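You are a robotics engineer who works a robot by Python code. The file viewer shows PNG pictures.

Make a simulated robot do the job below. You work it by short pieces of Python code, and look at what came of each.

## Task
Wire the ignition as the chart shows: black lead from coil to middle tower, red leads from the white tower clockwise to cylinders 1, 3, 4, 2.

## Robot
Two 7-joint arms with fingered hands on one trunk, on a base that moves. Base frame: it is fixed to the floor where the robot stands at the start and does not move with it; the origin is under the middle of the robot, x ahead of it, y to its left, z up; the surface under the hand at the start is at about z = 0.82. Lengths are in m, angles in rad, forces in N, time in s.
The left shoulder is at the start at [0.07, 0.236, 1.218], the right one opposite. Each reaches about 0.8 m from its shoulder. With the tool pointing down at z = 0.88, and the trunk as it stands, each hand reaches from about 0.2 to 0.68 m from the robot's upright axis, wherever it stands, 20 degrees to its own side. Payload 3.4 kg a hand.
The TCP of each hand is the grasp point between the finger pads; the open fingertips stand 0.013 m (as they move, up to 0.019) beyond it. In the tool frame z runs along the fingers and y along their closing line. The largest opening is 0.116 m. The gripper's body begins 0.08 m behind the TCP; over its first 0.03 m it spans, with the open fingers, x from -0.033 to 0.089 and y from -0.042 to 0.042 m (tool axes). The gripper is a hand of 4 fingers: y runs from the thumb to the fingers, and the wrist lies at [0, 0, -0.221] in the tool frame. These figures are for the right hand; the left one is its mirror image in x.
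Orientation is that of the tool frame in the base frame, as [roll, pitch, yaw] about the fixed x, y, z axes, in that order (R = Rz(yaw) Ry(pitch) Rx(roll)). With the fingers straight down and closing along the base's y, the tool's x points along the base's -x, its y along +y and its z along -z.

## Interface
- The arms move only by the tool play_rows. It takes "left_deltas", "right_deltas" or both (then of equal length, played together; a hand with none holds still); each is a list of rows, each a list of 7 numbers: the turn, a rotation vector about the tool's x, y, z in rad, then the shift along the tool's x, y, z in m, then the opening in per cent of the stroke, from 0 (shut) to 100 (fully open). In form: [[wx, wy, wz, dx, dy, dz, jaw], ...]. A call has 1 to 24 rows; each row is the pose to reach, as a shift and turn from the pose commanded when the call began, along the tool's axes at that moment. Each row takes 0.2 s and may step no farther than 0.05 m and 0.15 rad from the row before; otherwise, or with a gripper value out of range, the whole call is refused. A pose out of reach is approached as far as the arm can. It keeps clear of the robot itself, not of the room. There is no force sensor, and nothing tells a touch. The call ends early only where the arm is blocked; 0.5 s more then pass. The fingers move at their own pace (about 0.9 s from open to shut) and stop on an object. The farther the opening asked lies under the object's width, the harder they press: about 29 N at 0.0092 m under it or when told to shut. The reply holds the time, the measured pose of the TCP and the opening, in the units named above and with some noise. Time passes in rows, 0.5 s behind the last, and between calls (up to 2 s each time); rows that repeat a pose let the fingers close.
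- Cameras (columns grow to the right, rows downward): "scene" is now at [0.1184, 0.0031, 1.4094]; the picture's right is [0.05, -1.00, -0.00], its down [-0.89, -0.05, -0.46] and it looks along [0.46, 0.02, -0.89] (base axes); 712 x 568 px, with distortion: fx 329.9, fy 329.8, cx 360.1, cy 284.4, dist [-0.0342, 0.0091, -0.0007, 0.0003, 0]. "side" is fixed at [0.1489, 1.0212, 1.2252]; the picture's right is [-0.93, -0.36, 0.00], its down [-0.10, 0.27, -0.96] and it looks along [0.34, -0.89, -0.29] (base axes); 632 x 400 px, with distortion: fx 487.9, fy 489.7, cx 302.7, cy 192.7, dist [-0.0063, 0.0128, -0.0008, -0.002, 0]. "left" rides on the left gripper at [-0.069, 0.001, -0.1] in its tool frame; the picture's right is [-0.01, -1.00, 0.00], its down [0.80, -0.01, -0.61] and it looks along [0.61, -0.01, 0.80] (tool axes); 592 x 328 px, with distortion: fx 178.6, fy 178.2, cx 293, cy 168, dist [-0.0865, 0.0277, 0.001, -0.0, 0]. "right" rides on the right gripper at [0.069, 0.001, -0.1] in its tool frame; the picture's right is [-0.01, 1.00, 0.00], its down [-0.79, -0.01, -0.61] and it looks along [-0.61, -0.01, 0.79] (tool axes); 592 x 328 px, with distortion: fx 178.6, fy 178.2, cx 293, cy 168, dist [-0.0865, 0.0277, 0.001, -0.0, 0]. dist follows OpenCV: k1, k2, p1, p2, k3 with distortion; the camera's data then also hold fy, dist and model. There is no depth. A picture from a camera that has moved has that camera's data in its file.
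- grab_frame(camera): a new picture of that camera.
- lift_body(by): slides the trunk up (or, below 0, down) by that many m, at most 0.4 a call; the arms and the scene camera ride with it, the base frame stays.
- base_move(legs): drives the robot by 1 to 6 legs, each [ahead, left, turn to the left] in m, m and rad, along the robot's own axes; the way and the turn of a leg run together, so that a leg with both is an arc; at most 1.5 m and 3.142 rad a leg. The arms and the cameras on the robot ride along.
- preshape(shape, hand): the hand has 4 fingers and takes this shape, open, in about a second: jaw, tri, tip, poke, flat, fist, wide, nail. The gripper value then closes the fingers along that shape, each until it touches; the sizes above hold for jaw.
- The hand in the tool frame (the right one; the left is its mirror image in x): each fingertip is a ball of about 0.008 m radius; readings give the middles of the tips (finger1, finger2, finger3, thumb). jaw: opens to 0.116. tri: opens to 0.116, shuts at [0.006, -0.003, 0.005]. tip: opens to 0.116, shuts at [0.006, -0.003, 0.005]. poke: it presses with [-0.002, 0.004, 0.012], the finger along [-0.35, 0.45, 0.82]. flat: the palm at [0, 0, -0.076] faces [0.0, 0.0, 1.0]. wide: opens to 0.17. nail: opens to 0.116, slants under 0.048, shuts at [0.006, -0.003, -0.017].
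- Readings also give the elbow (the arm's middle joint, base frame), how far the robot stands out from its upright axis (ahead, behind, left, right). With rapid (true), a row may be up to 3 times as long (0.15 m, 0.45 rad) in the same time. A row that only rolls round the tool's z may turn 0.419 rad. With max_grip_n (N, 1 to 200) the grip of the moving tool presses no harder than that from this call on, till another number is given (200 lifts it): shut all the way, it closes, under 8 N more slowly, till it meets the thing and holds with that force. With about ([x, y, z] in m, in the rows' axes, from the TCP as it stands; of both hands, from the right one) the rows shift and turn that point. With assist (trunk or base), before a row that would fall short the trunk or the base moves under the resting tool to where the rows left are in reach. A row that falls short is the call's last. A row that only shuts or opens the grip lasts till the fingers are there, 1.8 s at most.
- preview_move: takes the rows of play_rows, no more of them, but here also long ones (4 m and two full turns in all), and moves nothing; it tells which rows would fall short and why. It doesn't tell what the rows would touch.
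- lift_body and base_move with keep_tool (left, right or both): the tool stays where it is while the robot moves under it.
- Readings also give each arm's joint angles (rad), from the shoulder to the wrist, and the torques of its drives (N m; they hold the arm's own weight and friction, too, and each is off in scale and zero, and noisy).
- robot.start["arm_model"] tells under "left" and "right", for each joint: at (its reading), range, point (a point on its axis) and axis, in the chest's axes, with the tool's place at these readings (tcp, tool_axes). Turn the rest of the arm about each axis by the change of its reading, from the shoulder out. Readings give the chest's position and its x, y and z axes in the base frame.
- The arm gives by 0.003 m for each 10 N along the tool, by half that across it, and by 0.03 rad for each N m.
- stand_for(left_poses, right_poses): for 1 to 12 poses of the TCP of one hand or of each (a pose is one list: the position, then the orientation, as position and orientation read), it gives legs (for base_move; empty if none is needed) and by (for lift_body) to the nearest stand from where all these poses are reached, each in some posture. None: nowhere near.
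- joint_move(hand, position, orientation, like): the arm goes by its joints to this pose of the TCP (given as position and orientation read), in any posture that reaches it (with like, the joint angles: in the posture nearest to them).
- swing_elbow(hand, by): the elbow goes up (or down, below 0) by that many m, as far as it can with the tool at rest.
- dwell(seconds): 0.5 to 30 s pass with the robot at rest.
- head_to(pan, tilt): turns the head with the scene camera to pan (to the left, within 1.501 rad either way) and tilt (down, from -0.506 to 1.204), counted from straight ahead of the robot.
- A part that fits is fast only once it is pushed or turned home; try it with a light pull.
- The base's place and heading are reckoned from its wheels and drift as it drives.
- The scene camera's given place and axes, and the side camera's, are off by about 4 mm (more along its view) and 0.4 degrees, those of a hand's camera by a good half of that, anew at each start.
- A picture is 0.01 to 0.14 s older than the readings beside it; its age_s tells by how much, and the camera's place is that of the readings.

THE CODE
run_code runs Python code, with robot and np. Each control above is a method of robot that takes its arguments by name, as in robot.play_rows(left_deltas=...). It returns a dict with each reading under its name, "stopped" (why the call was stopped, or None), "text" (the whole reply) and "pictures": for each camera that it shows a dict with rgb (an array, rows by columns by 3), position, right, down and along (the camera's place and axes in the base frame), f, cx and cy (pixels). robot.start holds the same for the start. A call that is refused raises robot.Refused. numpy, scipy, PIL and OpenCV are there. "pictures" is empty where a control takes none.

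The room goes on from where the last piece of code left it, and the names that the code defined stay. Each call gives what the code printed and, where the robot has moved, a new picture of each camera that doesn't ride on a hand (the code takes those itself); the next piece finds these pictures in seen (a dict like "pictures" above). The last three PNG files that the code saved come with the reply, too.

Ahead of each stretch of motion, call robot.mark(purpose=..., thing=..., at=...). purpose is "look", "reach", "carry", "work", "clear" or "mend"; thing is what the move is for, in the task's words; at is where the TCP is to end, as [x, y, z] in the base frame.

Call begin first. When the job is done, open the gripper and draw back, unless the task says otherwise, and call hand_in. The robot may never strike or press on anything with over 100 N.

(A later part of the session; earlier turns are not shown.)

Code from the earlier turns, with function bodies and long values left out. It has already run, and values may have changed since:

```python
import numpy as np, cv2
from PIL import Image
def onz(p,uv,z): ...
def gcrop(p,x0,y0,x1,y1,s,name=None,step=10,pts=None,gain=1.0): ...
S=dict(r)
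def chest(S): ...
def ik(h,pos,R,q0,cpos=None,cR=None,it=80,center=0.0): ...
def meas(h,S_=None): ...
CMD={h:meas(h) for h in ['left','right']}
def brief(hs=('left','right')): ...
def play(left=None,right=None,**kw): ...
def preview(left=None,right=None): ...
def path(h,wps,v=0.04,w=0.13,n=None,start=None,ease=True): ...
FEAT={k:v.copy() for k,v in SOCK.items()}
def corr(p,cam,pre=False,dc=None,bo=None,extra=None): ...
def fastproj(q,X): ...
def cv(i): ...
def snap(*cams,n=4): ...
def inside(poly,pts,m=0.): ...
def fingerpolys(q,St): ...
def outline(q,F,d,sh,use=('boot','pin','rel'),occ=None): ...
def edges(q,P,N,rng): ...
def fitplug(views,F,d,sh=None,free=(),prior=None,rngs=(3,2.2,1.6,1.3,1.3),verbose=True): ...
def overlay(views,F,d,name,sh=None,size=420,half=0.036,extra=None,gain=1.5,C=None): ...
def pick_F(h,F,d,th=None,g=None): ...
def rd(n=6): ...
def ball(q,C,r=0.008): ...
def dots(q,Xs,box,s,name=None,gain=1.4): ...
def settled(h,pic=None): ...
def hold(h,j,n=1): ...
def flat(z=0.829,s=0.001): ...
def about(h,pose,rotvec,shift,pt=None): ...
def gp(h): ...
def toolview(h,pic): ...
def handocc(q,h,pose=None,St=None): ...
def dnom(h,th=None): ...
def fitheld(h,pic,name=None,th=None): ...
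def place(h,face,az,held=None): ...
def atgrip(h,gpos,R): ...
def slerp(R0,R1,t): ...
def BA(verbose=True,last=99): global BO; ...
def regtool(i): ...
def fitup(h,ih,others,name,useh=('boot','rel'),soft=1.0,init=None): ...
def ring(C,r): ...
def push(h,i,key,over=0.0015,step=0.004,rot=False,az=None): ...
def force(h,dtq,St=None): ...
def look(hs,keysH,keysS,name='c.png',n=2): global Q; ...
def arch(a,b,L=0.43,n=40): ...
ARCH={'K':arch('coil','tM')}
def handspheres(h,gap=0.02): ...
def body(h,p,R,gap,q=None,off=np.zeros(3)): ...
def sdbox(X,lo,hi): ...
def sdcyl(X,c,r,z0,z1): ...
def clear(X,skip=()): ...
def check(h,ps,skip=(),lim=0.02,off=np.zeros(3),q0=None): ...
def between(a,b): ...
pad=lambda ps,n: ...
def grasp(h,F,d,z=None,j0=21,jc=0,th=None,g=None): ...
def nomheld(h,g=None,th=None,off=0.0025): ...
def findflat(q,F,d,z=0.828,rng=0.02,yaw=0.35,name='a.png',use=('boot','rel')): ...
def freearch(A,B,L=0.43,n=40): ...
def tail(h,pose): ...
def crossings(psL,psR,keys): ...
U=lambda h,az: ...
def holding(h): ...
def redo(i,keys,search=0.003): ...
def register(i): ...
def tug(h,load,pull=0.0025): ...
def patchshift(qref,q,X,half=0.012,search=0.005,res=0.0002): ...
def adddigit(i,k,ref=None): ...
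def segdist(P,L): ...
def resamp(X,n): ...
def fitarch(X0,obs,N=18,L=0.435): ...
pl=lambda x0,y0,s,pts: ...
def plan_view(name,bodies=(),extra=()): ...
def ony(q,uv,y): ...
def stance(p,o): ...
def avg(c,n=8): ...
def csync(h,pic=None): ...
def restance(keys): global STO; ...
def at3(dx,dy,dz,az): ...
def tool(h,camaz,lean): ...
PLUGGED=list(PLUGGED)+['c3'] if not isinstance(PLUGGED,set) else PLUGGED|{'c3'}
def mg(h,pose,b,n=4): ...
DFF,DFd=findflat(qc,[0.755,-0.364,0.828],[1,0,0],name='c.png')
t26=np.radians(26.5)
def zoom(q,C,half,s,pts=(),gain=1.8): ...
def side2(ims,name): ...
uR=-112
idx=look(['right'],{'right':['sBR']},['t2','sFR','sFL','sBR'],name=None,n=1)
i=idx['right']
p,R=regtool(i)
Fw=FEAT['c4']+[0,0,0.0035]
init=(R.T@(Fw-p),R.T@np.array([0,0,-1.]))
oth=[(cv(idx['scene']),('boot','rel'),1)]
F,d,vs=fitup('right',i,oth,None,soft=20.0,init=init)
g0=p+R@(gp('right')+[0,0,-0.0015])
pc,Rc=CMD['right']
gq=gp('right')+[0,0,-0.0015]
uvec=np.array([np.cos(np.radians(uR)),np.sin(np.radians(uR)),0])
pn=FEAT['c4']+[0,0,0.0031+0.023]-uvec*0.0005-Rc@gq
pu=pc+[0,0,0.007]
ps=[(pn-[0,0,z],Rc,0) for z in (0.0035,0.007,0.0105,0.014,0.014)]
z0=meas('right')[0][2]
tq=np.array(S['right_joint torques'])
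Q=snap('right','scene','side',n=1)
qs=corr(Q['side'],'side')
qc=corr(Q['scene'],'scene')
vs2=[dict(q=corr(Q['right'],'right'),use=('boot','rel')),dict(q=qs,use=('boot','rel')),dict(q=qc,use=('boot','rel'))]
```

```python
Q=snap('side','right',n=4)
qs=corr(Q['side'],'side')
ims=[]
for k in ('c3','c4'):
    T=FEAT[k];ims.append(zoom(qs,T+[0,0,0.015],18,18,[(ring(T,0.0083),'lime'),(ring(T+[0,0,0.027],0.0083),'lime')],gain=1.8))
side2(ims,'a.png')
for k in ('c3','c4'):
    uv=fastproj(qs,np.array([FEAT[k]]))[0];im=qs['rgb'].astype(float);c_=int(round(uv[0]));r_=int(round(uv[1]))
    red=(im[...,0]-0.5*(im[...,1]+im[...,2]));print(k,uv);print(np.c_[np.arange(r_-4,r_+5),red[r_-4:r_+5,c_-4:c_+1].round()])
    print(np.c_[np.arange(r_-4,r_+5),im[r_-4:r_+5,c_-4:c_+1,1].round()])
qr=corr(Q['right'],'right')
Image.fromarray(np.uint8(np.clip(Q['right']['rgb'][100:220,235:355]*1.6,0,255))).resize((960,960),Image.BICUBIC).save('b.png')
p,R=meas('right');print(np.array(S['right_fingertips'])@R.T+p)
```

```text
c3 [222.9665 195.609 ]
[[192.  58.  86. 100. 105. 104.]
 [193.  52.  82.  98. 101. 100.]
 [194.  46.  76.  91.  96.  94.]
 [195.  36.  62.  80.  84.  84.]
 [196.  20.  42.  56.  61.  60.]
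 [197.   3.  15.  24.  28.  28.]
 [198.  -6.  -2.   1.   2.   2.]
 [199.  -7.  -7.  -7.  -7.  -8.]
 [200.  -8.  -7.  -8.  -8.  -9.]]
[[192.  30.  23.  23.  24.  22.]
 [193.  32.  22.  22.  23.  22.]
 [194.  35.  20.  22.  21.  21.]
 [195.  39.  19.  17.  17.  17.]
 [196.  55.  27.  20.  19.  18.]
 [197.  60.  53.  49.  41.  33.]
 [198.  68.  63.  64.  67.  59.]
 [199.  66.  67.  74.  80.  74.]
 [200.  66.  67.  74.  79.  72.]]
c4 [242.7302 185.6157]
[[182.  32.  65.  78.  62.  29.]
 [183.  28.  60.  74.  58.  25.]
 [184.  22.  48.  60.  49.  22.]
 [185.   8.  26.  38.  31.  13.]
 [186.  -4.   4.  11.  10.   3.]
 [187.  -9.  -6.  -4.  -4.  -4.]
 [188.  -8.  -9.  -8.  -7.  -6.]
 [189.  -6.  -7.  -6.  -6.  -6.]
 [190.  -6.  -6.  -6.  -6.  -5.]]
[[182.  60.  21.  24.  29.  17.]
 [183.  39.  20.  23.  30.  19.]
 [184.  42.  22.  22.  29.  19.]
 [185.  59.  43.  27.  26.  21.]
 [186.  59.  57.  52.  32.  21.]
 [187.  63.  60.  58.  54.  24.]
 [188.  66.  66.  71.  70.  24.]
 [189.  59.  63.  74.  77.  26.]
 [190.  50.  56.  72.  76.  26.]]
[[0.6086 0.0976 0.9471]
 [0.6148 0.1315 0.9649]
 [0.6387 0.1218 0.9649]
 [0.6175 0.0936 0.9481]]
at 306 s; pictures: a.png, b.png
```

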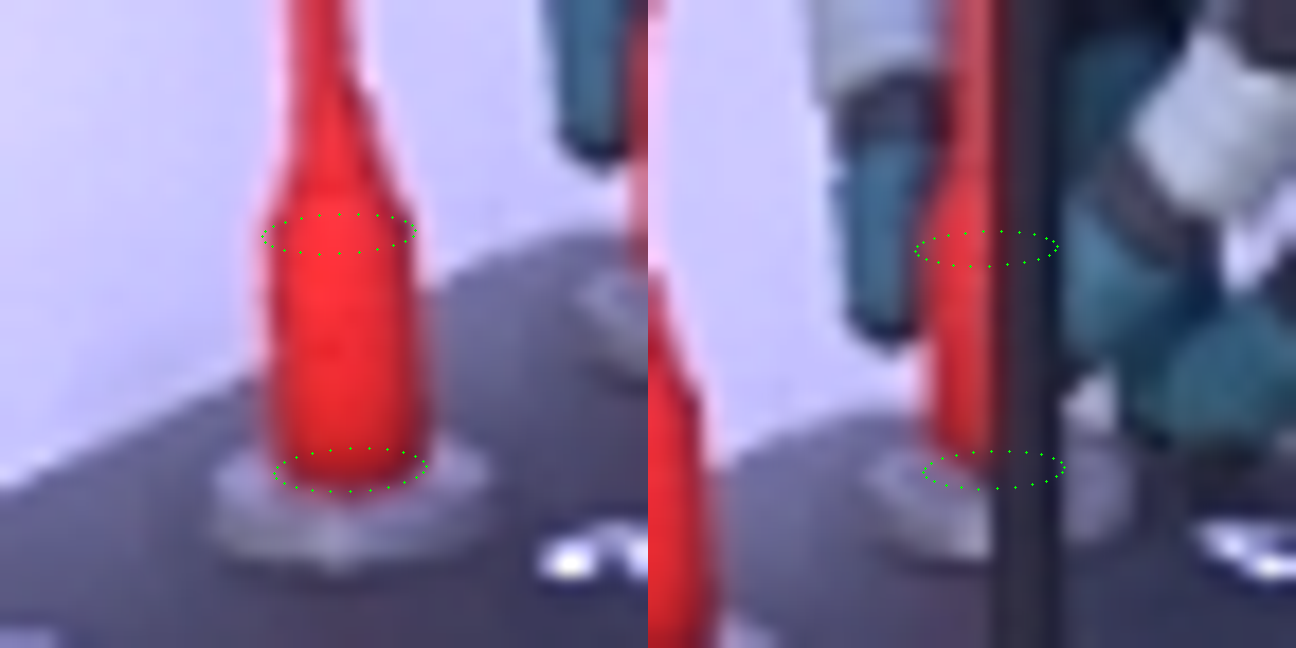

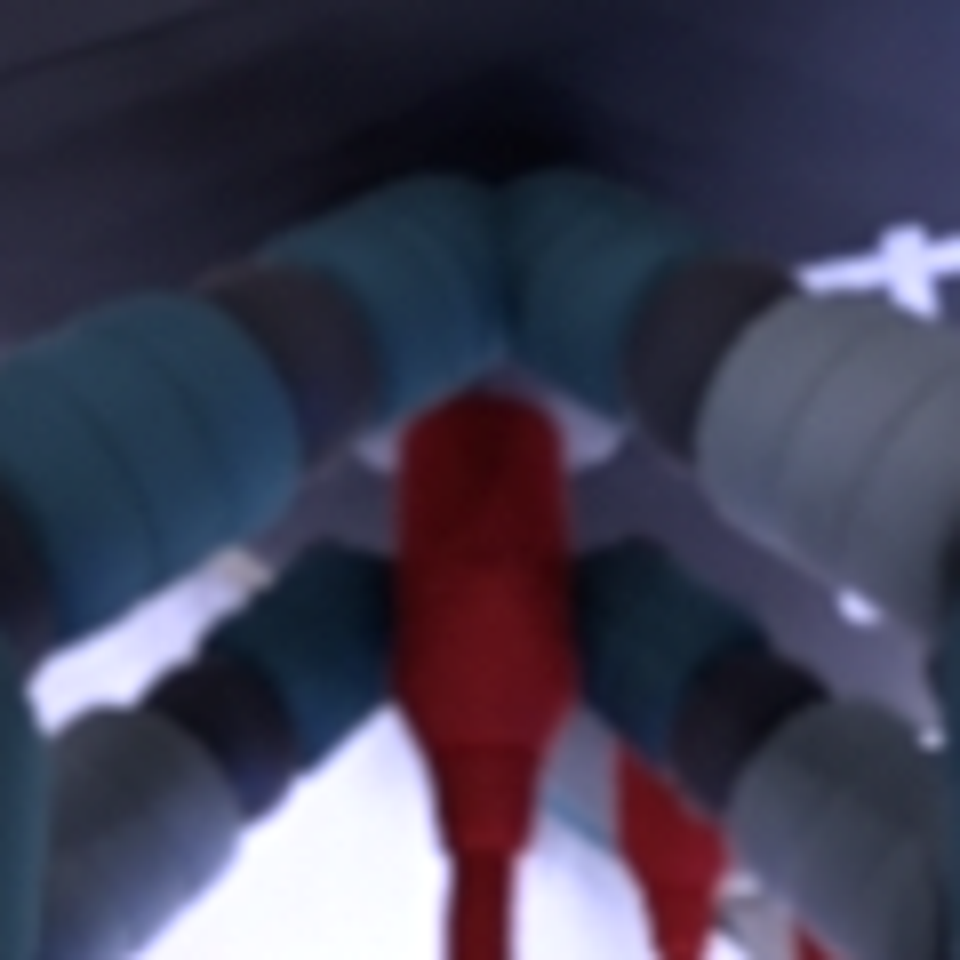

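```python
rv=np.cross(uvec,[0,0,1.])*np.radians(6.5);p0=CMD['right']
ps=[(*about('right',p0,rv*a,[0,0,-z],pt=gq),0) for a,z in ((0.35,0),(0.7,0.0005),(1,0.0015),(1,0.003),(1,0.003))]
t=preview(None,ps);print(t)
robot.mark(purpose='work',thing='press red lead 4 into cylinder 4',at=[float(x) for x in ps[-1][0]])
r=play(right=ps);brief(['right']);print(S['right_fingertips'])
p,R=meas('right');print(np.array(S['right_fingertips'])@R.T+p,force('right',np.array(S['right_joint torques'])-tq))
def gapof(k,qs):
    uv=fastproj(qs,np.array([FEAT[k]]))[0];im=qs['rgb'].astype(float);c_=int(round(uv[0]));r_=int(round(uv[1]))
    red=(im[...,0]-0.5*(im[...,1]+im[...,2]));print(k,uv);print(np.c_[np.arange(r_-3,r_+4),red[r_-3:r_+4,c_-3:c_].round(),im[r_-3:r_+4,c_-3:c_,1].round()])
Q=snap('side','right',n=3);qs=corr(Q['side'],'side');gapof('c4',qs)
side2([zoom(qs,FEAT[k]+[0,0,0.015],18,18,[(ring(FEAT[k],0.0083),'lime'),(ring(FEAT[k]+[0,0,0.027],0.0083),'lime')]) for k in('c3','c4')],'a.png')
Image.fromarray(np.uint8(np.clip(Q['right']['rgb'][100:220,235:355]*1.6,0,255))).resize((720,720),Image.BICUBIC).save('b.png')
```

```text
every row is in reach
right fingertips at the last pose, as now bent (base frame): [[0.607, 0.095, 0.939], [0.614, 0.13, 0.952], [0.638, 0.121, 0.952], [0.616, 0.091, 0.94]]
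right p [0.6207 0.1082 0.96  ] err mm [-0.3  0.2 10. ] rot [ 0.023 -0.003  0.001] gap 0.0029 q [1.548, -0.148, -1.824, 0.585, -1.176, 1.079, 1.042] elb [0.3446, -0.1497, 1.2063]
t 307.7 chest [0.0107, 0.0209, 1.2198] stopped None
[[0.019, 0.0061, 0.0039], [-0.0192, 0.0129, 0.0041], [-0.0192, -0.0115, 0.0033], [0.0189, -0.0036, 0.0029]]
[[0.609  0.0955 0.9493]
 [0.6159 0.1309 0.9634]
 [0.6385 0.1216 0.9641]
 [0.6179 0.0916 0.9502]] (array([-1.5,  1.3, 18.8]), array([ 0.84, -0.36,  0.18,  0.93, -0.46,  0.02, -0.05]))
c4 [242.7302 185.6157]
[[183.  66.  76.  58.  19.  23.  29.]
 [184.  61.  72.  54.  19.  21.  27.]
 [185.  52.  62.  48.  18.  19.  25.]
 [186.  32.  42.  33.  28.  21.  26.]
 [187.  10.  16.  12.  54.  50.  44.]
 [188.  -2.  -2.  -2.  65.  69.  67.]
 [189.  -6.  -6.  -6.  62.  74.  76.]]
at 308 s; pictures: scene, side, a.png, b.png
```

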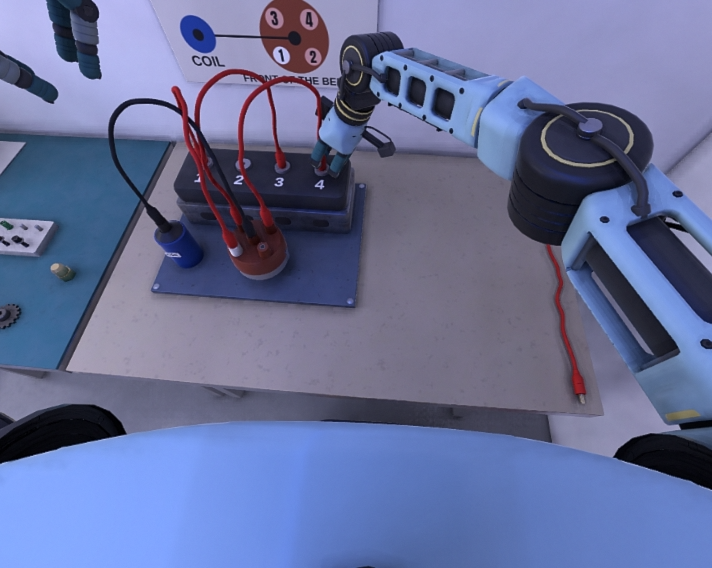

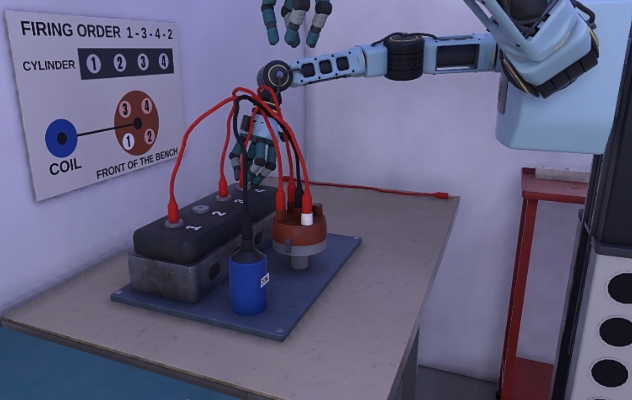

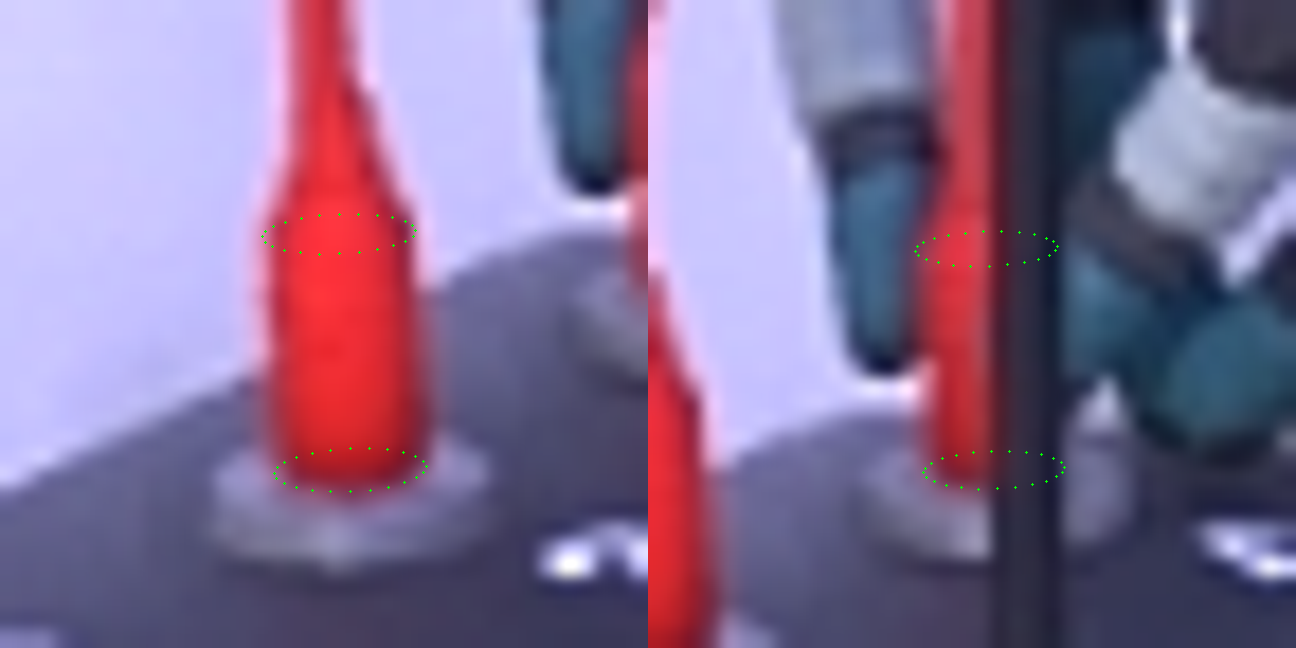

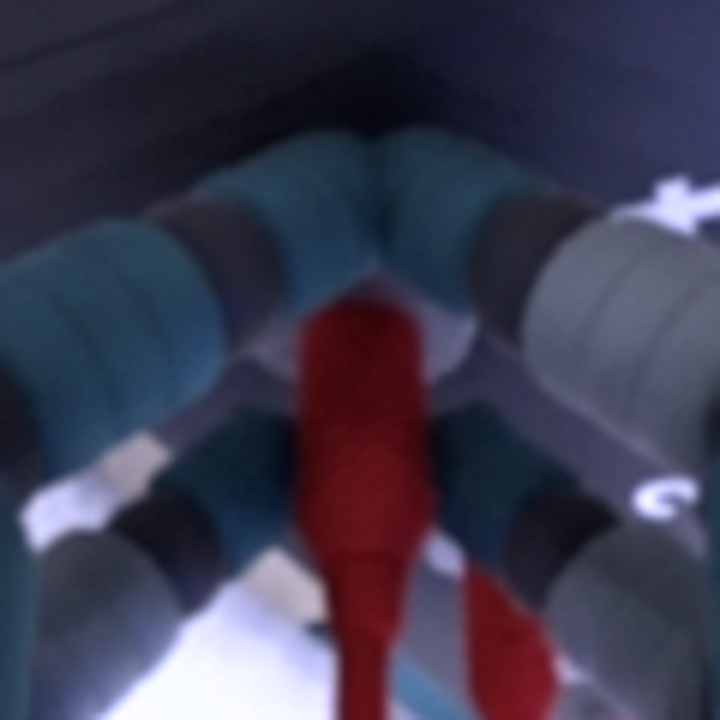

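```python
robot.mark(purpose='work',thing='light pull on red lead 4 at cylinder 4',at=[float(x) for x in CMD['right'][0]+[0,0,0.0145]])
tug('right',0.0115,pull=0.003);brief(['right'])
Q=snap('side',n=3);qs=corr(Q['side'],'side');gapof('c4',qs)
PLUGGED.append('c4')
pR0,RR0=CMD['right'];st=(pR0-[0,0,0.003],RR0,22)
ppD,RpD=pick_F('right',[DFF[0],DFF[1],0.8265],DFd,t26,0.0228)
hvD=(ppD-RpD[:,2]*0.035+[0,0,0.016],RpD,24)
wR=[(st[0]-RR0[:,2]*0.04+uvec*0.008,RR0,22),(*atgrip('right',[0.605,0.0,1.015],tool('right',-85,8)),22),(*atgrip('right',[0.65,-0.25,0.945],tool('right',-25,-38)),24),hvD]
psR=[st,st]+path('right',wR,start=st,v=0.042)
b=check('right',psR,skip=('c4',),lim=0.03);print(preview(None,psR+[(ppD,RpD,21)]))
```

```text
tug: hand rose 1.7 mm of 14.5 force change [  0.5   0.  -20.3]
right p [0.6201 0.109  0.9617] err mm [-0.9  1.  -2.8] rot [0.006 0.012 0.004] gap 0.0027 q [1.562, -0.148, -1.826, 0.595, -1.178, 1.101, 1.054] elb [0.3484, -0.1465, 1.2107]
t 308.6 chest [0.0157, 0.0212, 1.2195] stopped None
c4 [242.7302 185.6157]
[[183.  69.  78.  60.  18.  23.  29.]
 [184.  64.  74.  57.  19.  21.  28.]
 [185.  55.  64.  50.  18.  19.  25.]
 [186.  34.  44.  35.  21.  21.  26.]
 [187.  12.  16.  14.  52.  50.  44.]
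 [188.  -2.  -0.  -0.  65.  70.  69.]
 [189.  -7.  -6.  -6.  64.  74.  77.]]
right 22 rows; margin -0.02 {'engine': (0.006, 'finger', 1)}
every row is in reach
right fingertips at the last pose, as now bent (base frame): [[0.74, -0.371, 0.859], [0.723, -0.377, 0.825], [0.723, -0.352, 0.825], [0.739, -0.362, 0.859]]
at 309 s; pictures: scene, side
```

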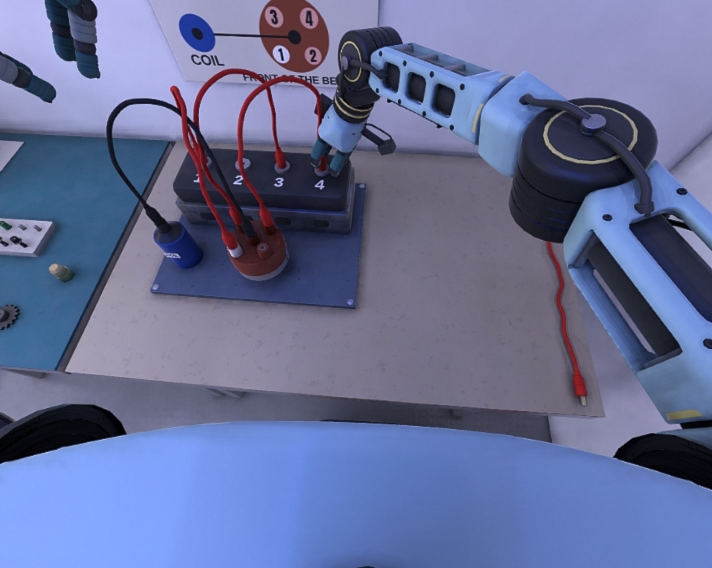

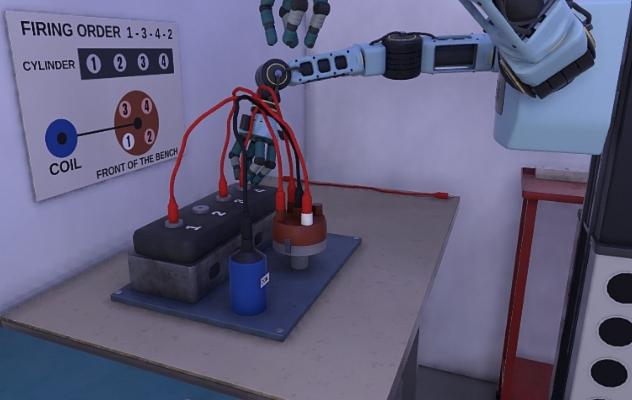

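```python
def jpath(h,ps,off=np.zeros(3),q0=None,every=1):
    q=np.array(q0 if q0 is not None else S[h+'_joint angles']);c0,cR=chest(S)
    for i,(p,R,j) in enumerate(ps):
        q,e,m,pts=ik(h,p,R,q,c0+off,cR,it=40,center=0.15)
        if i%every==0 or i==len(ps)-1: print(i,p.round(3),q.round(2),'err',round(e,3),'m',round(m,2),'reach',round(float(np.linalg.norm(p-R[:,2]*0.221-pts[1])),3),'elb',pts[3].round(2))
    return q
jpath('right',psR+[(ppD,RpD,21)])
```

```text
0 [0.621 0.108 0.962] [ 1.49 -0.15 -1.62  0.58 -1.41  1.16  1.07] err 0.0 m 0.26 reach 0.569 elb [ 0.35 -0.15  1.2 ]
1 [0.621 0.108 0.962] [ 1.47 -0.15 -1.55  0.58 -1.48  1.18  1.07] err 0.0 m 0.26 reach 0.569 elb [ 0.35 -0.15  1.19]
2 [0.613 0.091 0.996] [ 1.53 -0.01 -1.54  0.81 -1.49  1.22  1.17] err 0.0 m 0.4 reach 0.553 elb [ 0.36 -0.18  1.21]
3 [0.611 0.07  1.005] [ 1.55  0.03 -1.54  0.83 -1.46  1.29  1.08] err 0.0 m 0.43 reach 0.551 elb [ 0.36 -0.19  1.21]
4 [0.609 0.046 1.011] [ 1.58  0.06 -1.56  0.83 -1.43  1.35  0.94] err 0.0 m 0.46 reach 0.551 elb [ 0.36 -0.2   1.22]
5 [0.608 0.02  1.015] [ 1.6   0.09 -1.58  0.83 -1.4   1.41  0.81] err 0.0 m 0.5 reach 0.551 elb [ 0.36 -0.21  1.23]
6 [ 0.608 -0.007  1.017] [ 1.62  0.12 -1.61  0.82 -1.38  1.47  0.66] err 0.0 m 0.52 reach 0.552 elb [ 0.36 -0.22  1.23]
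7 [ 0.608 -0.033  1.017] [ 1.64  0.17 -1.65  0.87 -1.4   1.49  0.56] err 0.0 m 0.52 reach 0.547 elb [ 0.36 -0.23  1.24]
8 [ 0.61  -0.058  1.016] [ 1.66  0.23 -1.68  0.97 -1.45  1.48  0.49] err 0.0 m 0.52 reach 0.537 elb [ 0.35 -0.25  1.24]
9 [ 0.614 -0.084  1.012] [ 1.67  0.29 -1.71  1.06 -1.52  1.47  0.41] err 0.0 m 0.54 reach 0.527 elb [ 0.35 -0.27  1.24]
10 [ 0.619 -0.11   1.008] [ 1.68  0.36 -1.73  1.15 -1.61  1.45  0.33] err 0.0 m 0.56 reach 0.516 elb [ 0.35 -0.28  1.24]
11 [ 0.625 -0.135  1.001] [ 1.67  0.42 -1.75  1.23 -1.7   1.42  0.25] err 0.0 m 0.59 reach 0.505 elb [ 0.34 -0.3   1.24]
12 [ 0.633 -0.161  0.994] [ 1.66  0.48 -1.76  1.3  -1.81  1.38  0.17] err 0.0 m 0.62 reach 0.495 elb [ 0.34 -0.32  1.24]
13 [ 0.64  -0.185  0.986] [ 1.64  0.55 -1.77  1.37 -1.92  1.34  0.08] err 0.0 m 0.67 reach 0.484 elb [ 0.33 -0.33  1.23]
14 [ 0.648 -0.21   0.977] [ 1.61  0.62 -1.78  1.42 -2.04  1.28 -0.  ] err 0.0 m 0.72 reach 0.475 elb [ 0.32 -0.35  1.22]
15 [ 0.655 -0.234  0.968] [ 1.57  0.69 -1.78  1.47 -2.15  1.22 -0.08] err 0.0 m 0.71 reach 0.468 elb [ 0.31 -0.37  1.21]
16 [ 0.662 -0.257  0.959] [ 1.53  0.76 -1.78  1.5  -2.28  1.14 -0.15] err 0.0 m 0.59 reach 0.462 elb [ 0.3  -0.38  1.21]
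17 [ 0.669 -0.28   0.947] [ 1.45  0.85 -1.75  1.54 -2.43  1.   -0.17] err 0.0 m 0.43 reach 0.455 elb [ 0.28 -0.4   1.19]
18 [ 0.675 -0.302  0.932] [ 1.33  0.92 -1.68  1.54 -2.59  0.86 -0.19] err 0.0 m 0.27 reach 0.456 elb [ 0.27 -0.41  1.17]
19 [ 0.683 -0.323  0.915] [ 1.14  0.96 -1.52  1.48 -2.76  0.7  -0.24] err 0.0 m 0.1 reach 0.465 elb [ 0.25 -0.42  1.15]
20 [ 0.69  -0.344  0.896] [ 0.73  0.91 -1.01  1.39 -2.86  0.54 -0.5 ] err 0.009 m 0.0 reach 0.481 elb [ 0.22 -0.41  1.09]
21 [ 0.697 -0.364  0.877] [ 0.4   0.62 -0.36  1.24 -2.67  0.4  -1.32] err 0.0 m 0.19 reach 0.504 elb [ 0.2  -0.37  1.02]
22 [ 0.728 -0.365  0.846] [ 0.56  0.49 -0.37  0.89 -2.46  0.27 -1.65] err 0.0 m 0.41 reach 0.546 elb [ 0.24 -0.33  1.03]
at 309 s; pictures: none, as the robot has not moved
```

```python
wR=[(st[0]-RR0[:,2]*0.04+uvec*0.008,RR0,22),(*atgrip('right',[0.595,0.02,1.015],tool('right',-80,8)),22),(*atgrip('right',[0.60,-0.17,0.985],tool('right',5,-15)),24),(*atgrip('right',[0.665,-0.32,0.905],tool('right',14,-50)),24),hvD]
psR=[st,st]+path('right',wR,start=st,v=0.042,w=0.14)
b=check('right',psR,skip=('c4',),lim=0.03);print(preview(None,psR+[(ppD,RpD,21)]))
qe=jpath('right',psR+[(ppD,RpD,21)])
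```

```text
right 27 rows; margin 0.15 {'engine': (0.006, 'finger', 1)}
every row is in reach
right fingertips at the last pose, as now bent (base frame): [[0.74, -0.371, 0.859], [0.723, -0.377, 0.825], [0.723, -0.352, 0.825], [0.739, -0.362, 0.859]]
0 [0.621 0.108 0.962] [ 1.49 -0.15 -1.62  0.58 -1.41  1.16  1.07] err 0.0 m 0.26 reach 0.569 elb [ 0.35 -0.15  1.2 ]
1 [0.621 0.108 0.962] [ 1.47 -0.15 -1.55  0.58 -1.48  1.18  1.07] err 0.0 m 0.26 reach 0.569 elb [ 0.35 -0.15  1.19]
2 [0.614 0.092 0.995] [ 1.52 -0.01 -1.54  0.8  -1.49  1.22  1.17] err 0.0 m 0.39 reach 0.554 elb [ 0.36 -0.18  1.21]
3 [0.61  0.075 1.004] [ 1.55  0.03 -1.54  0.84 -1.47  1.28  1.09] err 0.0 m 0.43 reach 0.551 elb [ 0.36 -0.19  1.21]
4 [0.606 0.057 1.01 ] [ 1.57  0.05 -1.55  0.84 -1.43  1.34  0.96] err 0.0 m 0.45 reach 0.55 elb [ 0.36 -0.2   1.22]
5 [0.603 0.039 1.014] [ 1.59  0.07 -1.57  0.84 -1.41  1.39  0.84] err 0.0 m 0.47 reach 0.551 elb [ 0.36 -0.2   1.23]
6 [0.6   0.021 1.016] [ 1.61  0.08 -1.6   0.83 -1.38  1.44  0.7 ] err 0.0 m 0.48 reach 0.551 elb [ 0.36 -0.21  1.23]
7 [0.599 0.004 1.017] [ 1.63  0.08 -1.63  0.81 -1.37  1.49  0.57] err 0.0 m 0.49 reach 0.553 elb [ 0.36 -0.21  1.23]
8 [ 0.599 -0.012  1.017] [ 1.64  0.13 -1.65  0.86 -1.38  1.49  0.45] err 0.0 m 0.51 reach 0.549 elb [ 0.36 -0.22  1.24]
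9 [ 0.6   -0.027  1.017] [ 1.65  0.17 -1.66  0.92 -1.4   1.49  0.33] err 0.0 m 0.52 reach 0.542 elb [ 0.36 -0.23  1.24]
10 [ 0.6   -0.041  1.016] [ 1.66  0.22 -1.67  0.98 -1.42  1.48  0.21] err 0.0 m 0.53 reach 0.536 elb [ 0.36 -0.25  1.24]
11 [ 0.601 -0.055  1.015] [ 1.66  0.27 -1.68  1.04 -1.45  1.47  0.09] err 0.0 m 0.54 reach 0.529 elb [ 0.35 -0.26  1.24]
12 [ 0.603 -0.068  1.013] [ 1.67  0.31 -1.69  1.1  -1.48  1.45 -0.03] err 0.0 m 0.55 reach 0.522 elb [ 0.35 -0.27  1.24]
13 [ 0.604 -0.082  1.011] [ 1.67  0.36 -1.69  1.16 -1.51  1.44 -0.16] err 0.0 m 0.57 reach 0.514 elb [ 0.35 -0.28  1.24]
14 [ 0.606 -0.096  1.008] [ 1.66  0.41 -1.69  1.22 -1.55  1.42 -0.29] err 0.0 m 0.59 reach 0.506 elb [ 0.34 -0.3   1.24]
15 [ 0.608 -0.112  1.006] [ 1.65  0.47 -1.69  1.27 -1.59  1.39 -0.43] err 0.0 m 0.61 reach 0.499 elb [ 0.34 -0.31  1.24]
16 [ 0.611 -0.128  1.002] [ 1.64  0.53 -1.68  1.32 -1.63  1.37 -0.57] err 0.0 m 0.64 reach 0.491 elb [ 0.33 -0.33  1.23]
17 [ 0.614 -0.147  0.999] [ 1.62  0.59 -1.66  1.36 -1.67  1.34 -0.72] err 0.0 m 0.67 reach 0.485 elb [ 0.33 -0.34  1.23]
18 [ 0.617 -0.167  0.995] [ 1.6   0.65 -1.64  1.4  -1.7   1.31 -0.88] err 0.0 m 0.7 reach 0.479 elb [ 0.32 -0.36  1.22]
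19 [ 0.623 -0.194  0.987] [ 1.53  0.79 -1.6   1.52 -1.83  1.19 -0.9 ] err 0.0 m 0.82 reach 0.458 elb [ 0.3  -0.39  1.21]
20 [ 0.635 -0.228  0.973] [ 1.44  0.91 -1.55  1.57 -1.93  1.03 -0.96] err 0.0 m 0.93 reach 0.449 elb [ 0.27 -0.41  1.2 ]
21 [ 0.649 -0.263  0.955] [ 1.32  0.99 -1.5   1.56 -2.    0.84 -1.05] err 0.0 m 0.86 reach 0.451 elb [ 0.25 -0.43  1.18]
22 [ 0.662 -0.294  0.938] [ 1.2   1.04 -1.44  1.5  -2.03  0.64 -1.15] err 0.0 m 0.84 reach 0.462 elb [ 0.24 -0.44  1.16]
23 [ 0.673 -0.318  0.922] [ 1.08  1.06 -1.38  1.42 -2.01  0.44 -1.27] err 0.0 m 0.85 reach 0.476 elb [ 0.23 -0.44  1.15]
24 [ 0.682 -0.336  0.907] [ 0.89  1.01 -1.18  1.38 -2.28  0.39 -1.09] err 0.0 m 0.58 reach 0.483 elb [ 0.22 -0.43  1.12]
25 [ 0.69  -0.352  0.893] [ 0.58  0.87 -0.75  1.32 -2.51  0.41 -1.12] err 0.0 m 0.35 reach 0.492 elb [ 0.21 -0.41  1.07]
26 [ 0.697 -0.364  0.877] [ 0.38  0.56 -0.26  1.24 -2.64  0.42 -1.44] err 0.0 m 0.22 reach 0.504 elb [ 0.2  -0.35  1.01]
27 [ 0.728 -0.365  0.846] [ 0.56  0.47 -0.35  0.89 -2.45  0.28 -1.68] err 0.0 m 0.41 reach 0.546 elb [ 0.24 -0.33  1.02]
at 309 s; pictures: scene, side
```

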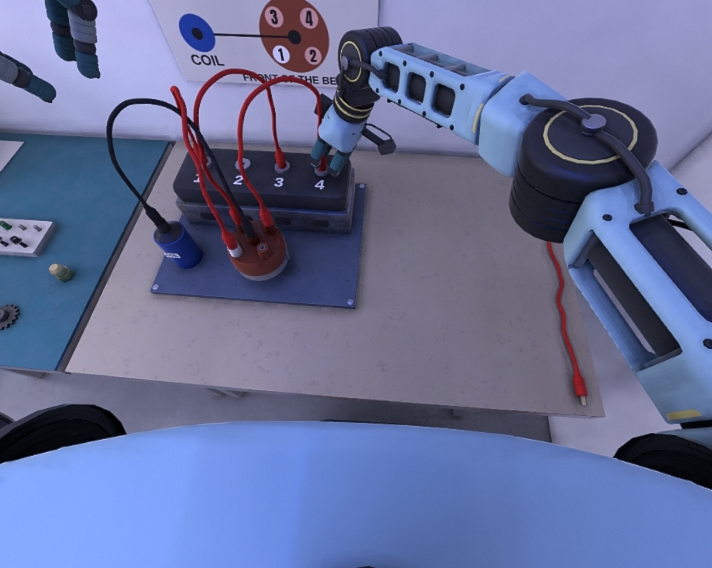

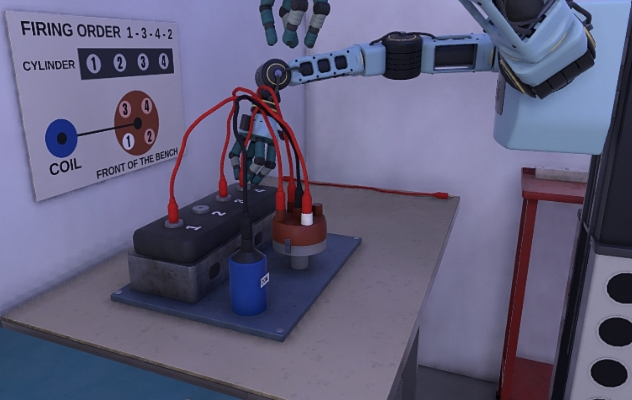

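```python
wR=[(st[0]-RR0[:,2]*0.04+uvec*0.008,RR0,22),(*atgrip('right',[0.595,0.02,1.015],tool('right',-80,8)),22),(*atgrip('right',[0.61,-0.19,0.98],tool('right',-8,-20)),24),(*atgrip('right',[0.665,-0.325,0.905],tool('right',3,-50)),24),hvD]
psR=[st,st]+path('right',wR,start=st,v=0.042,w=0.14)
t=preview(None,psR+[(ppD,RpD,21)]);print(t[:50],len(psR))
if t.startswith('every row'):
    robot.mark(purpose='clear',thing='red lead 4, plug in cylinder 4',at=[float(x) for x in psR[4][0]])
    r=play(right=psR[:5])
    robot.mark(purpose='reach',thing='red lead for cylinder 2, far plug',at=[float(x) for x in ppD])
    r=play(right=psR[5:]);brief(['right'])
    Q=snap('right','scene','side',n=3)
    F,d=findflat(corr(Q['right'],'right'),DFF,DFd,rng=0.012,yaw=0.15)
    print(F,d,DFF)
    Image.fromarray(np.uint8(np.clip(Q['right']['rgb'],0,255))).resize((1184,656),Image.LANCZOS).save('b.png')
```

```text
every row is in reach
right fingertips at the last 24
right p [ 0.6975 -0.3666  0.8735] err mm [ 0.5 -2.3 -3.8] rot [ 0.002  0.003 -0.001] gap 0.0278 q [0.583, 0.834, -0.801, 1.239, -2.883, 0.316, -0.724] elb [0.2085, -0.4058, 1.0625]
t 315.7 chest [0.0137, 0.0193, 1.2186] stopped None
F [ 0.7451 -0.3703  0.828 ] d [ 0.9993 -0.0374  0.    ] sd [0.36 0.18 0.2  0.01 0.01] rms 0.17 {}
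[ 0.7451 -0.3703  0.828 ] [ 0.9993 -0.0374  0.    ] [ 0.7472 -0.3661  0.828 ]
at 316 s; pictures: scene, side, a.png, b.png
```

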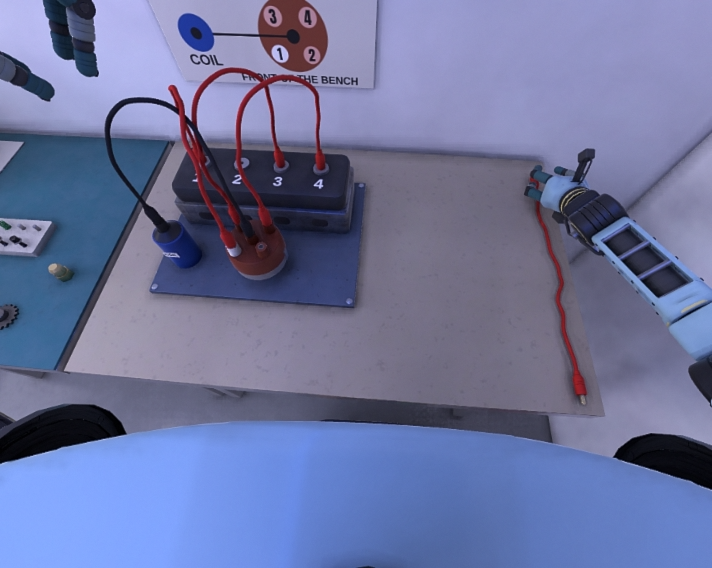

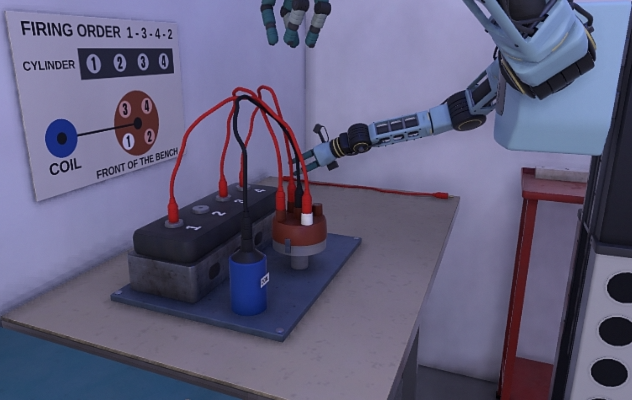

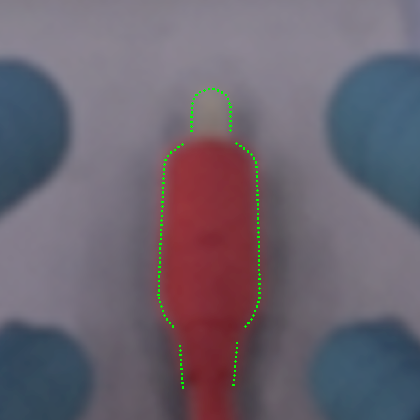

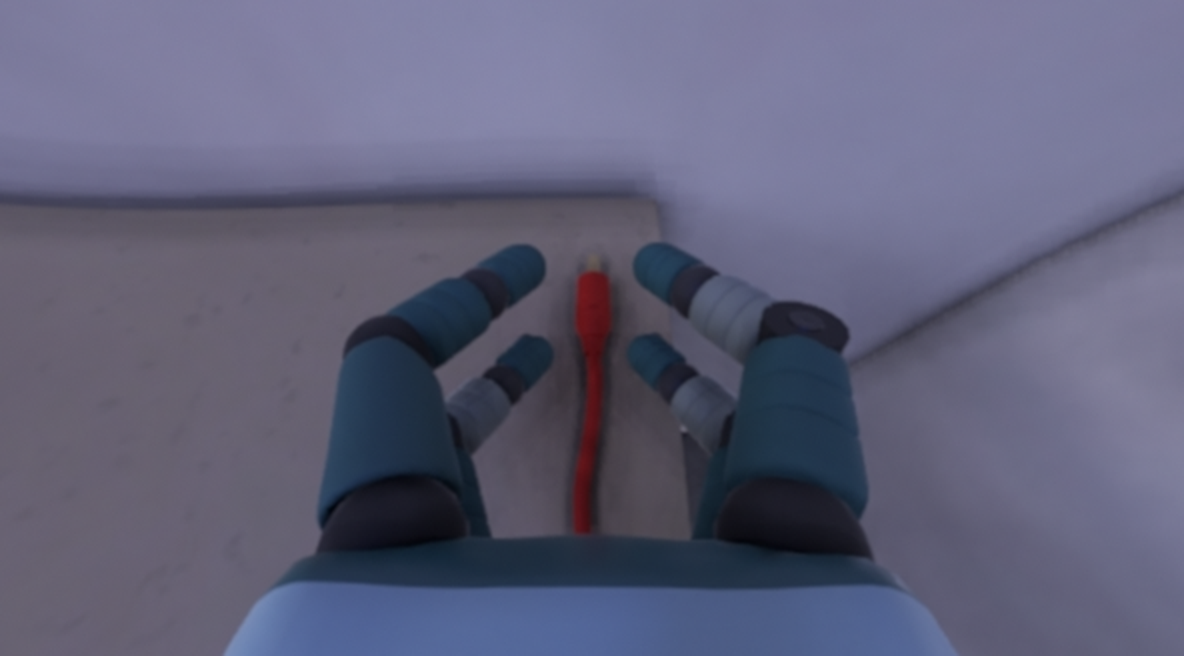

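```python
FD,dD=F.copy(),d.copy()
gcrop(Q['scene'],90,50,370,290,5,'a.png',step=20)
gcrop(Q['side'],150,60,340,260,6,'c.png',step=20)
qs=corr(Q['side'],'side');qc=corr(Q['scene'],'scene')
DNF,DNd=findflat(qc,[0.237,-0.352,0.828],[-1,0,0],name='b.png');print(DNF,DNd)
for uv in [(605,416),(569,260),(542,162),(64,372)]: print(uv,onz(qc,uv,0.82))
```

```text
F [ 0.239  -0.3544  0.828 ] d [-0.9998  0.0196  0.    ] sd [0.46 0.3  0.2  0.01 0.01] rms 0.4 {}
[ 0.239  -0.3544  0.828 ] [-0.9998  0.0196  0.    ]
(605, 416) [ 0.2061 -0.3921  0.82  ]
(569, 260) [ 0.518  -0.4032  0.82  ]
(542, 162) [ 0.8105 -0.4055  0.82  ]
(64, 372) [0.2283 0.563  0.82  ]
at 316 s; pictures: a.png, c.png, b.png
```

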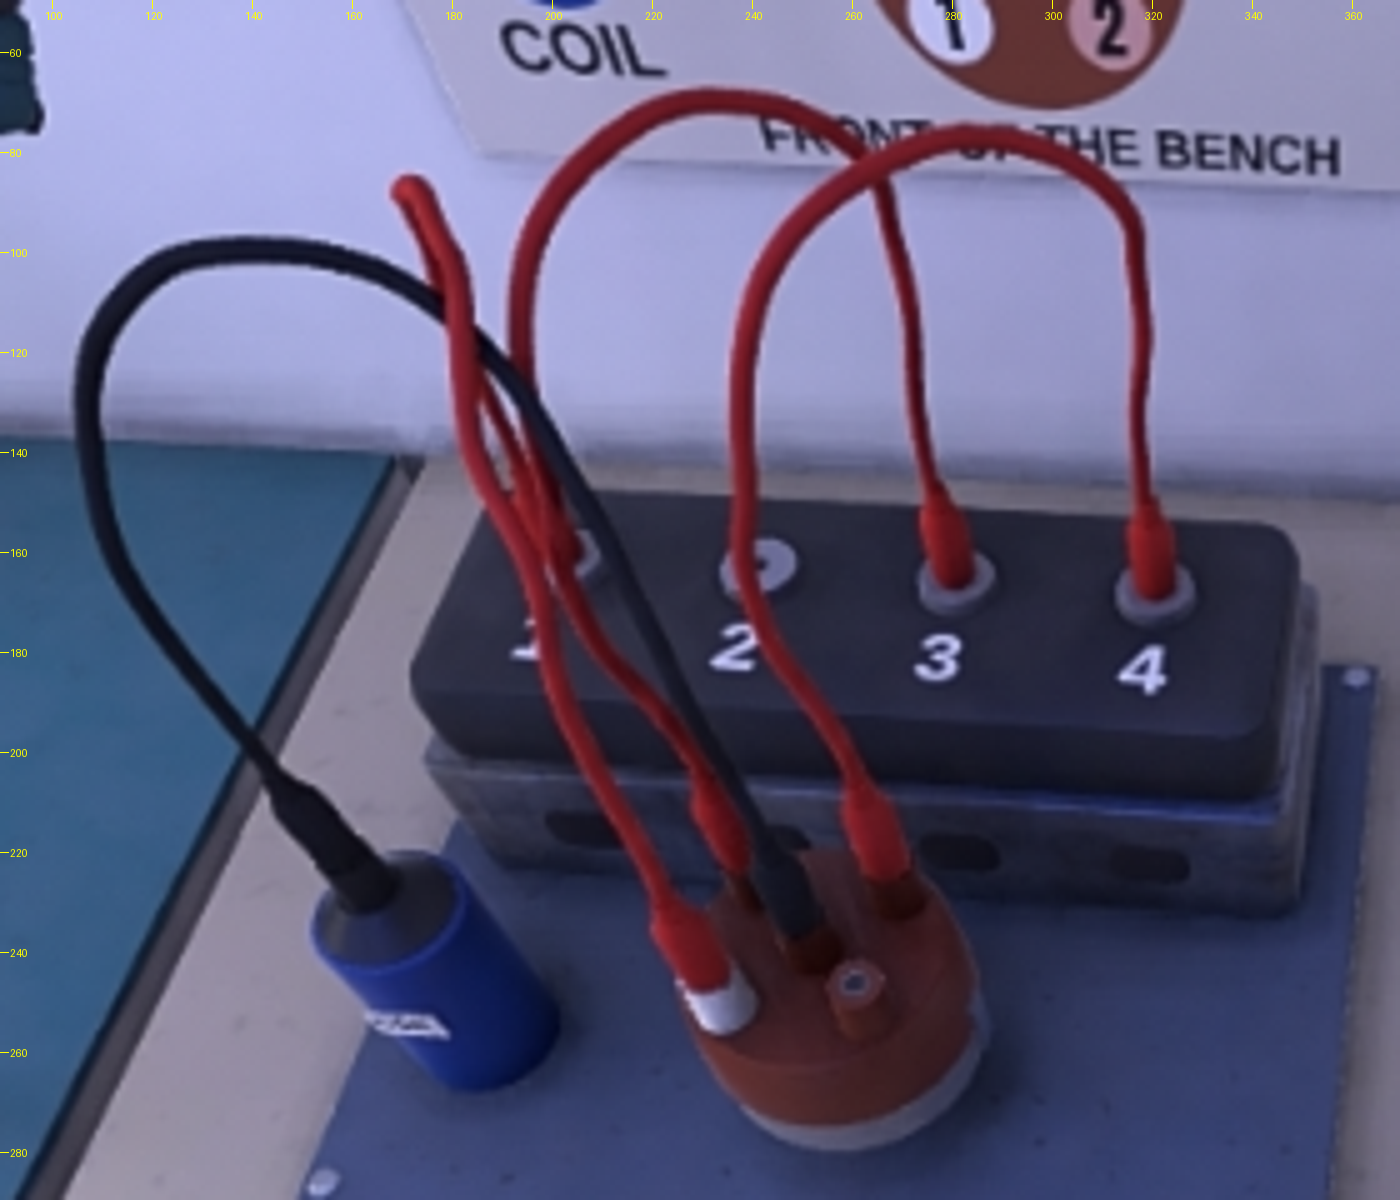

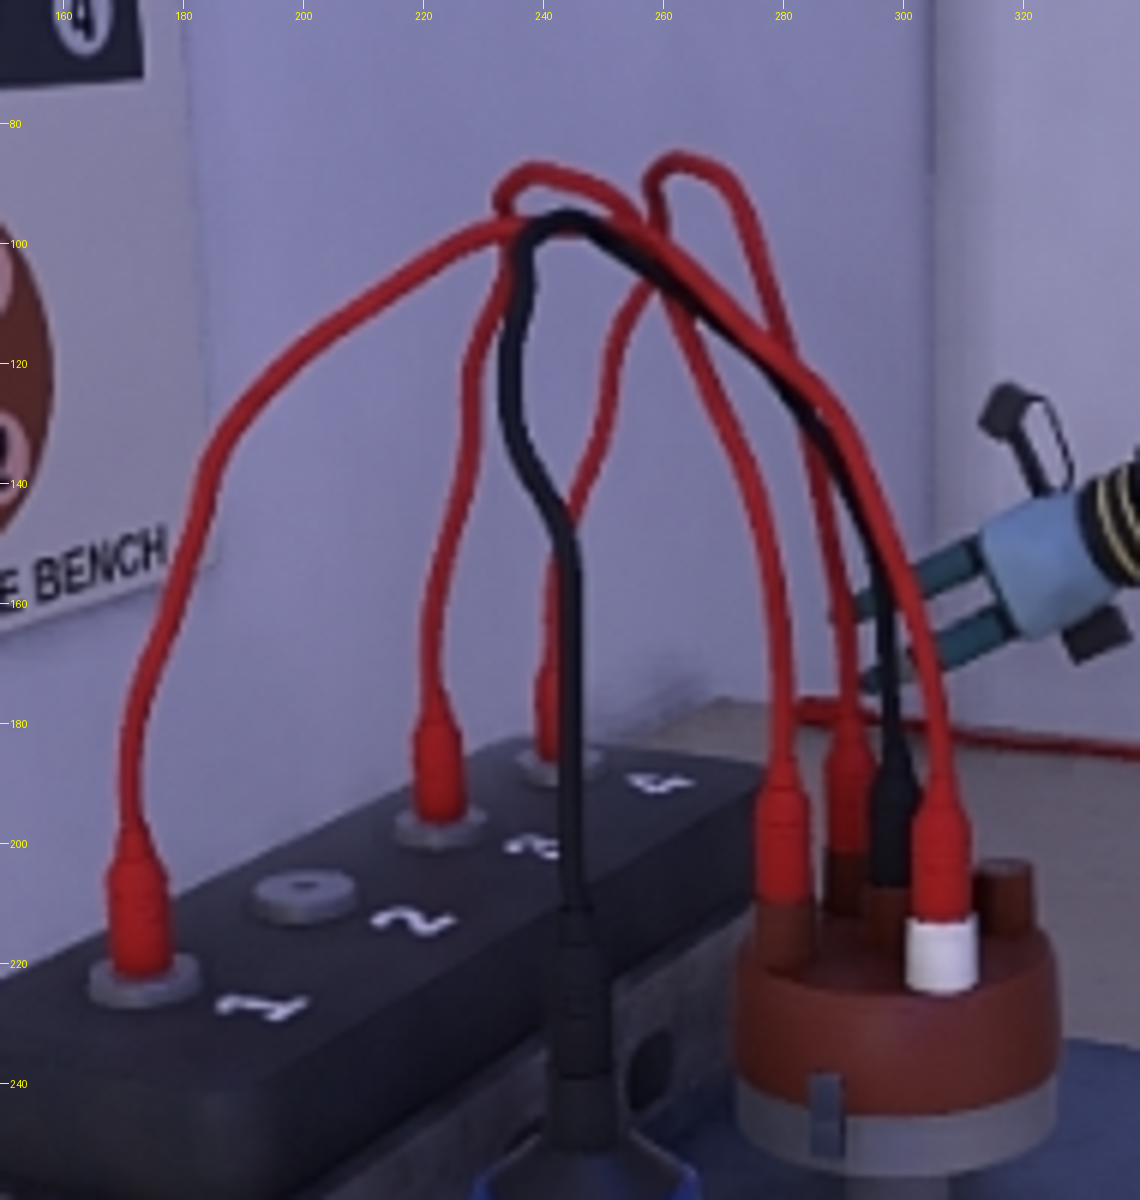

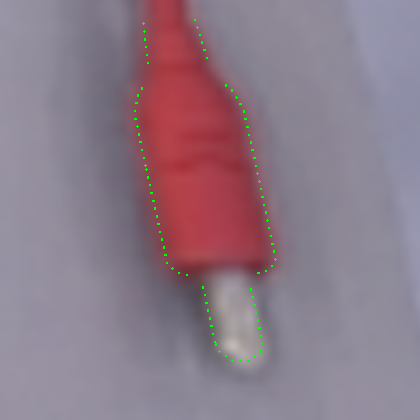

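```python
Lc=pl(90,50,5,[(855,770),(820,715),(770,640),(745,570),(742,450),(743,350),(760,270),(810,205),(880,162),(970,136),(1050,150),(1110,185),(1135,240),(1142,330),(1138,420),(1146,495)])
Ls=pl(150,60,6,[(848,710),(843,620),(825,510),(800,400),(770,300),(742,210),(715,172),(680,160),(654,185),(660,240),(640,300),(615,360),(605,430),(572,510),(553,590),(548,660)])
ARCH['4']=fitarch(arch('t4','c4'),[(qc,Lc),(qs,Ls)]);print(ARCH['4'][::7].round(3))
plan_view('a.png')
c0,cR=chest(S);b0=np.array(S['robot x, y, heading'])*[1,1,0]
for th in (24,29,34):
    nomheld('left',0.0228,np.radians(th),off=0.001);nomheld('right',0.0228,np.radians(th),off=0.001)
    print('theta',th)
    for h,k,us in (('left','c2',range(-45,61,15)),('right','t2',range(-180,-60,15))):
        for u in us:
            p,R=place(h,FEAT[k],u);X=body(h,p,R,0.02);c=clear(X,(k,'engine'))
            if th==29: print(k,u,{a:(round(float(v[0]),3),v[1]) for a,v in c.items() if v[0]<0.02 and a!='engine'})
nomheld('left',0.0228,np.radians(29),off=0.001);nomheld('right',0.0228,np.radians(27),off=0.001)
for b in [(0.12,0.11,0),(0.15,0.11,0),(0.15,0.15,0),(0.15,0.2,0),(0.18,0.11,0),(0.18,0.18,0),(0.15,0.11,0.05),(0.18,0.11,0.05)]:
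    print(b,'c2',[mg('left',place('left',FEAT['c2'],u),b) for u in(-20,0,20,40)],'high',[mg('left',place('left',FEAT['c2']+[-0.03,0,0.2],u),b) for u in(0,20,40)],'t2',[mg('right',place('right',FEAT['t2'],u),b) for u in(-100,-120,-140)])
```

```text
cost 20.1 len 0.428
[[0.482 0.204 0.994]
 [0.484 0.21  1.036]
 [0.491 0.214 1.079]
 [0.507 0.206 1.118]
 [0.528 0.189 1.151]
 [0.558 0.158 1.156]
 [0.583 0.127 1.141]
 [0.597 0.111 1.106]
 [0.61  0.115 1.065]
 [0.624 0.123 1.024]]
theta 24
theta 29
c2 -45 {'c3': (-0.007, 'finger'), 'arch3': (-0.002, 'finger')}
c2 -30 {'c3': (0.005, 'finger'), 'arch3': (0.011, 'finger')}
c2 -15 {'wall': (0.012, 'wrist'), 'c3': (0.013, 'finger'), 'arch3': (0.014, 'finger')}
c2 0 {'wall': (0.008, 'wrist'), 'c1': (0.018, 'finger'), 'arch1': (0.017, 'finger')}
c2 15 {'wall': (0.013, 'wrist'), 'c1': (0.012, 'finger'), 'arch1': (0.011, 'finger')}
c2 30 {'c1': (0.001, 'finger'), 'arch1': (0.007, 'finger')}
c2 45 {'c1': (-0.007, 'finger'), 'arch1': (-0.005, 'finger')}
c2 60 {'c1': (-0.002, 'finger'), 'arch1': (-0.012, 'finger')}
t2 -180 {'cap': (0.018, 'finger'), 'tW': (0.002, 'finger'), 'tM': (0.011, 'finger'), 'arch1': (0.004, 'finger')}
t2 -165 {'tW': (0.012, 'finger'), 'tM': (0.016, 'finger'), 'arch1': (0.015, 'finger')}
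t2 -150 {'tW': (0.019, 'finger')}
t2 -135 {}
t2 -120 {'tM': (0.02, 'finger'), 't4': (0.017, 'finger')}
t2 -105 {'cap': (0.02, 'finger'), 'tM': (0.015, 'finger'), 't4': (0.009, 'finger'), 'arch4': (0.012, 'finger')}
t2 -90 {'cap': (0.017, 'finger'), 'tM': (0.01, 'finger'), 't4': (-0.001, 'finger'), 'archK': (0.02, 'finger'), 'arch4': (0.0, 'finger')}
t2 -75 {'cap': (0.016, 'finger'), 'tM': (0.005, 'finger'), 't4': (-0.009, 'finger'), 'archK': (0.014, 'finger'), 'arch4': (-0.01, 'finger')}
theta 34
(0.12, 0.11, 0) c2 [0.09, 0.1, 0.21, 0.35] high [None, None, 0.12] t2 [0.31, 0.24, 0.22]
(0.15, 0.11, 0) c2 [0.18, 0.21, 0.29, 0.41] high [None, 0.05, 0.17] t2 [0.22, 0.17, 0.15]
(0.15, 0.15, 0) c2 [0.17, 0.21, 0.31, 0.44] high [None, 0.08, 0.21] t2 [0.11, 0.05, 0.06]
(0.15, 0.2, 0) c2 [0.12, 0.19, 0.32, 0.47] high [None, 0.11, 0.26] t2 [None, None, None]
(0.18, 0.11, 0) c2 [0.24, 0.27, 0.34, 0.44] high [0.03, 0.1, 0.19] t2 [0.15, 0.11, 0.08]
(0.18, 0.18, 0) c2 [0.23, 0.28, 0.37, 0.5] high [0.06, 0.16, 0.28] t2 [None, None, None]
(0.15, 0.11, 0.05) c2 [0.23, 0.26, 0.34, 0.46] high [0.07, 0.14, 0.25] t2 [0.28, 0.23, 0.23]
(0.18, 0.11, 0.05) c2 [0.28, 0.32, 0.39, 0.5] high [0.12, 0.18, 0.27] t2 [0.2, 0.17, 0.17]
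at 316 s; pictures: a.png
```

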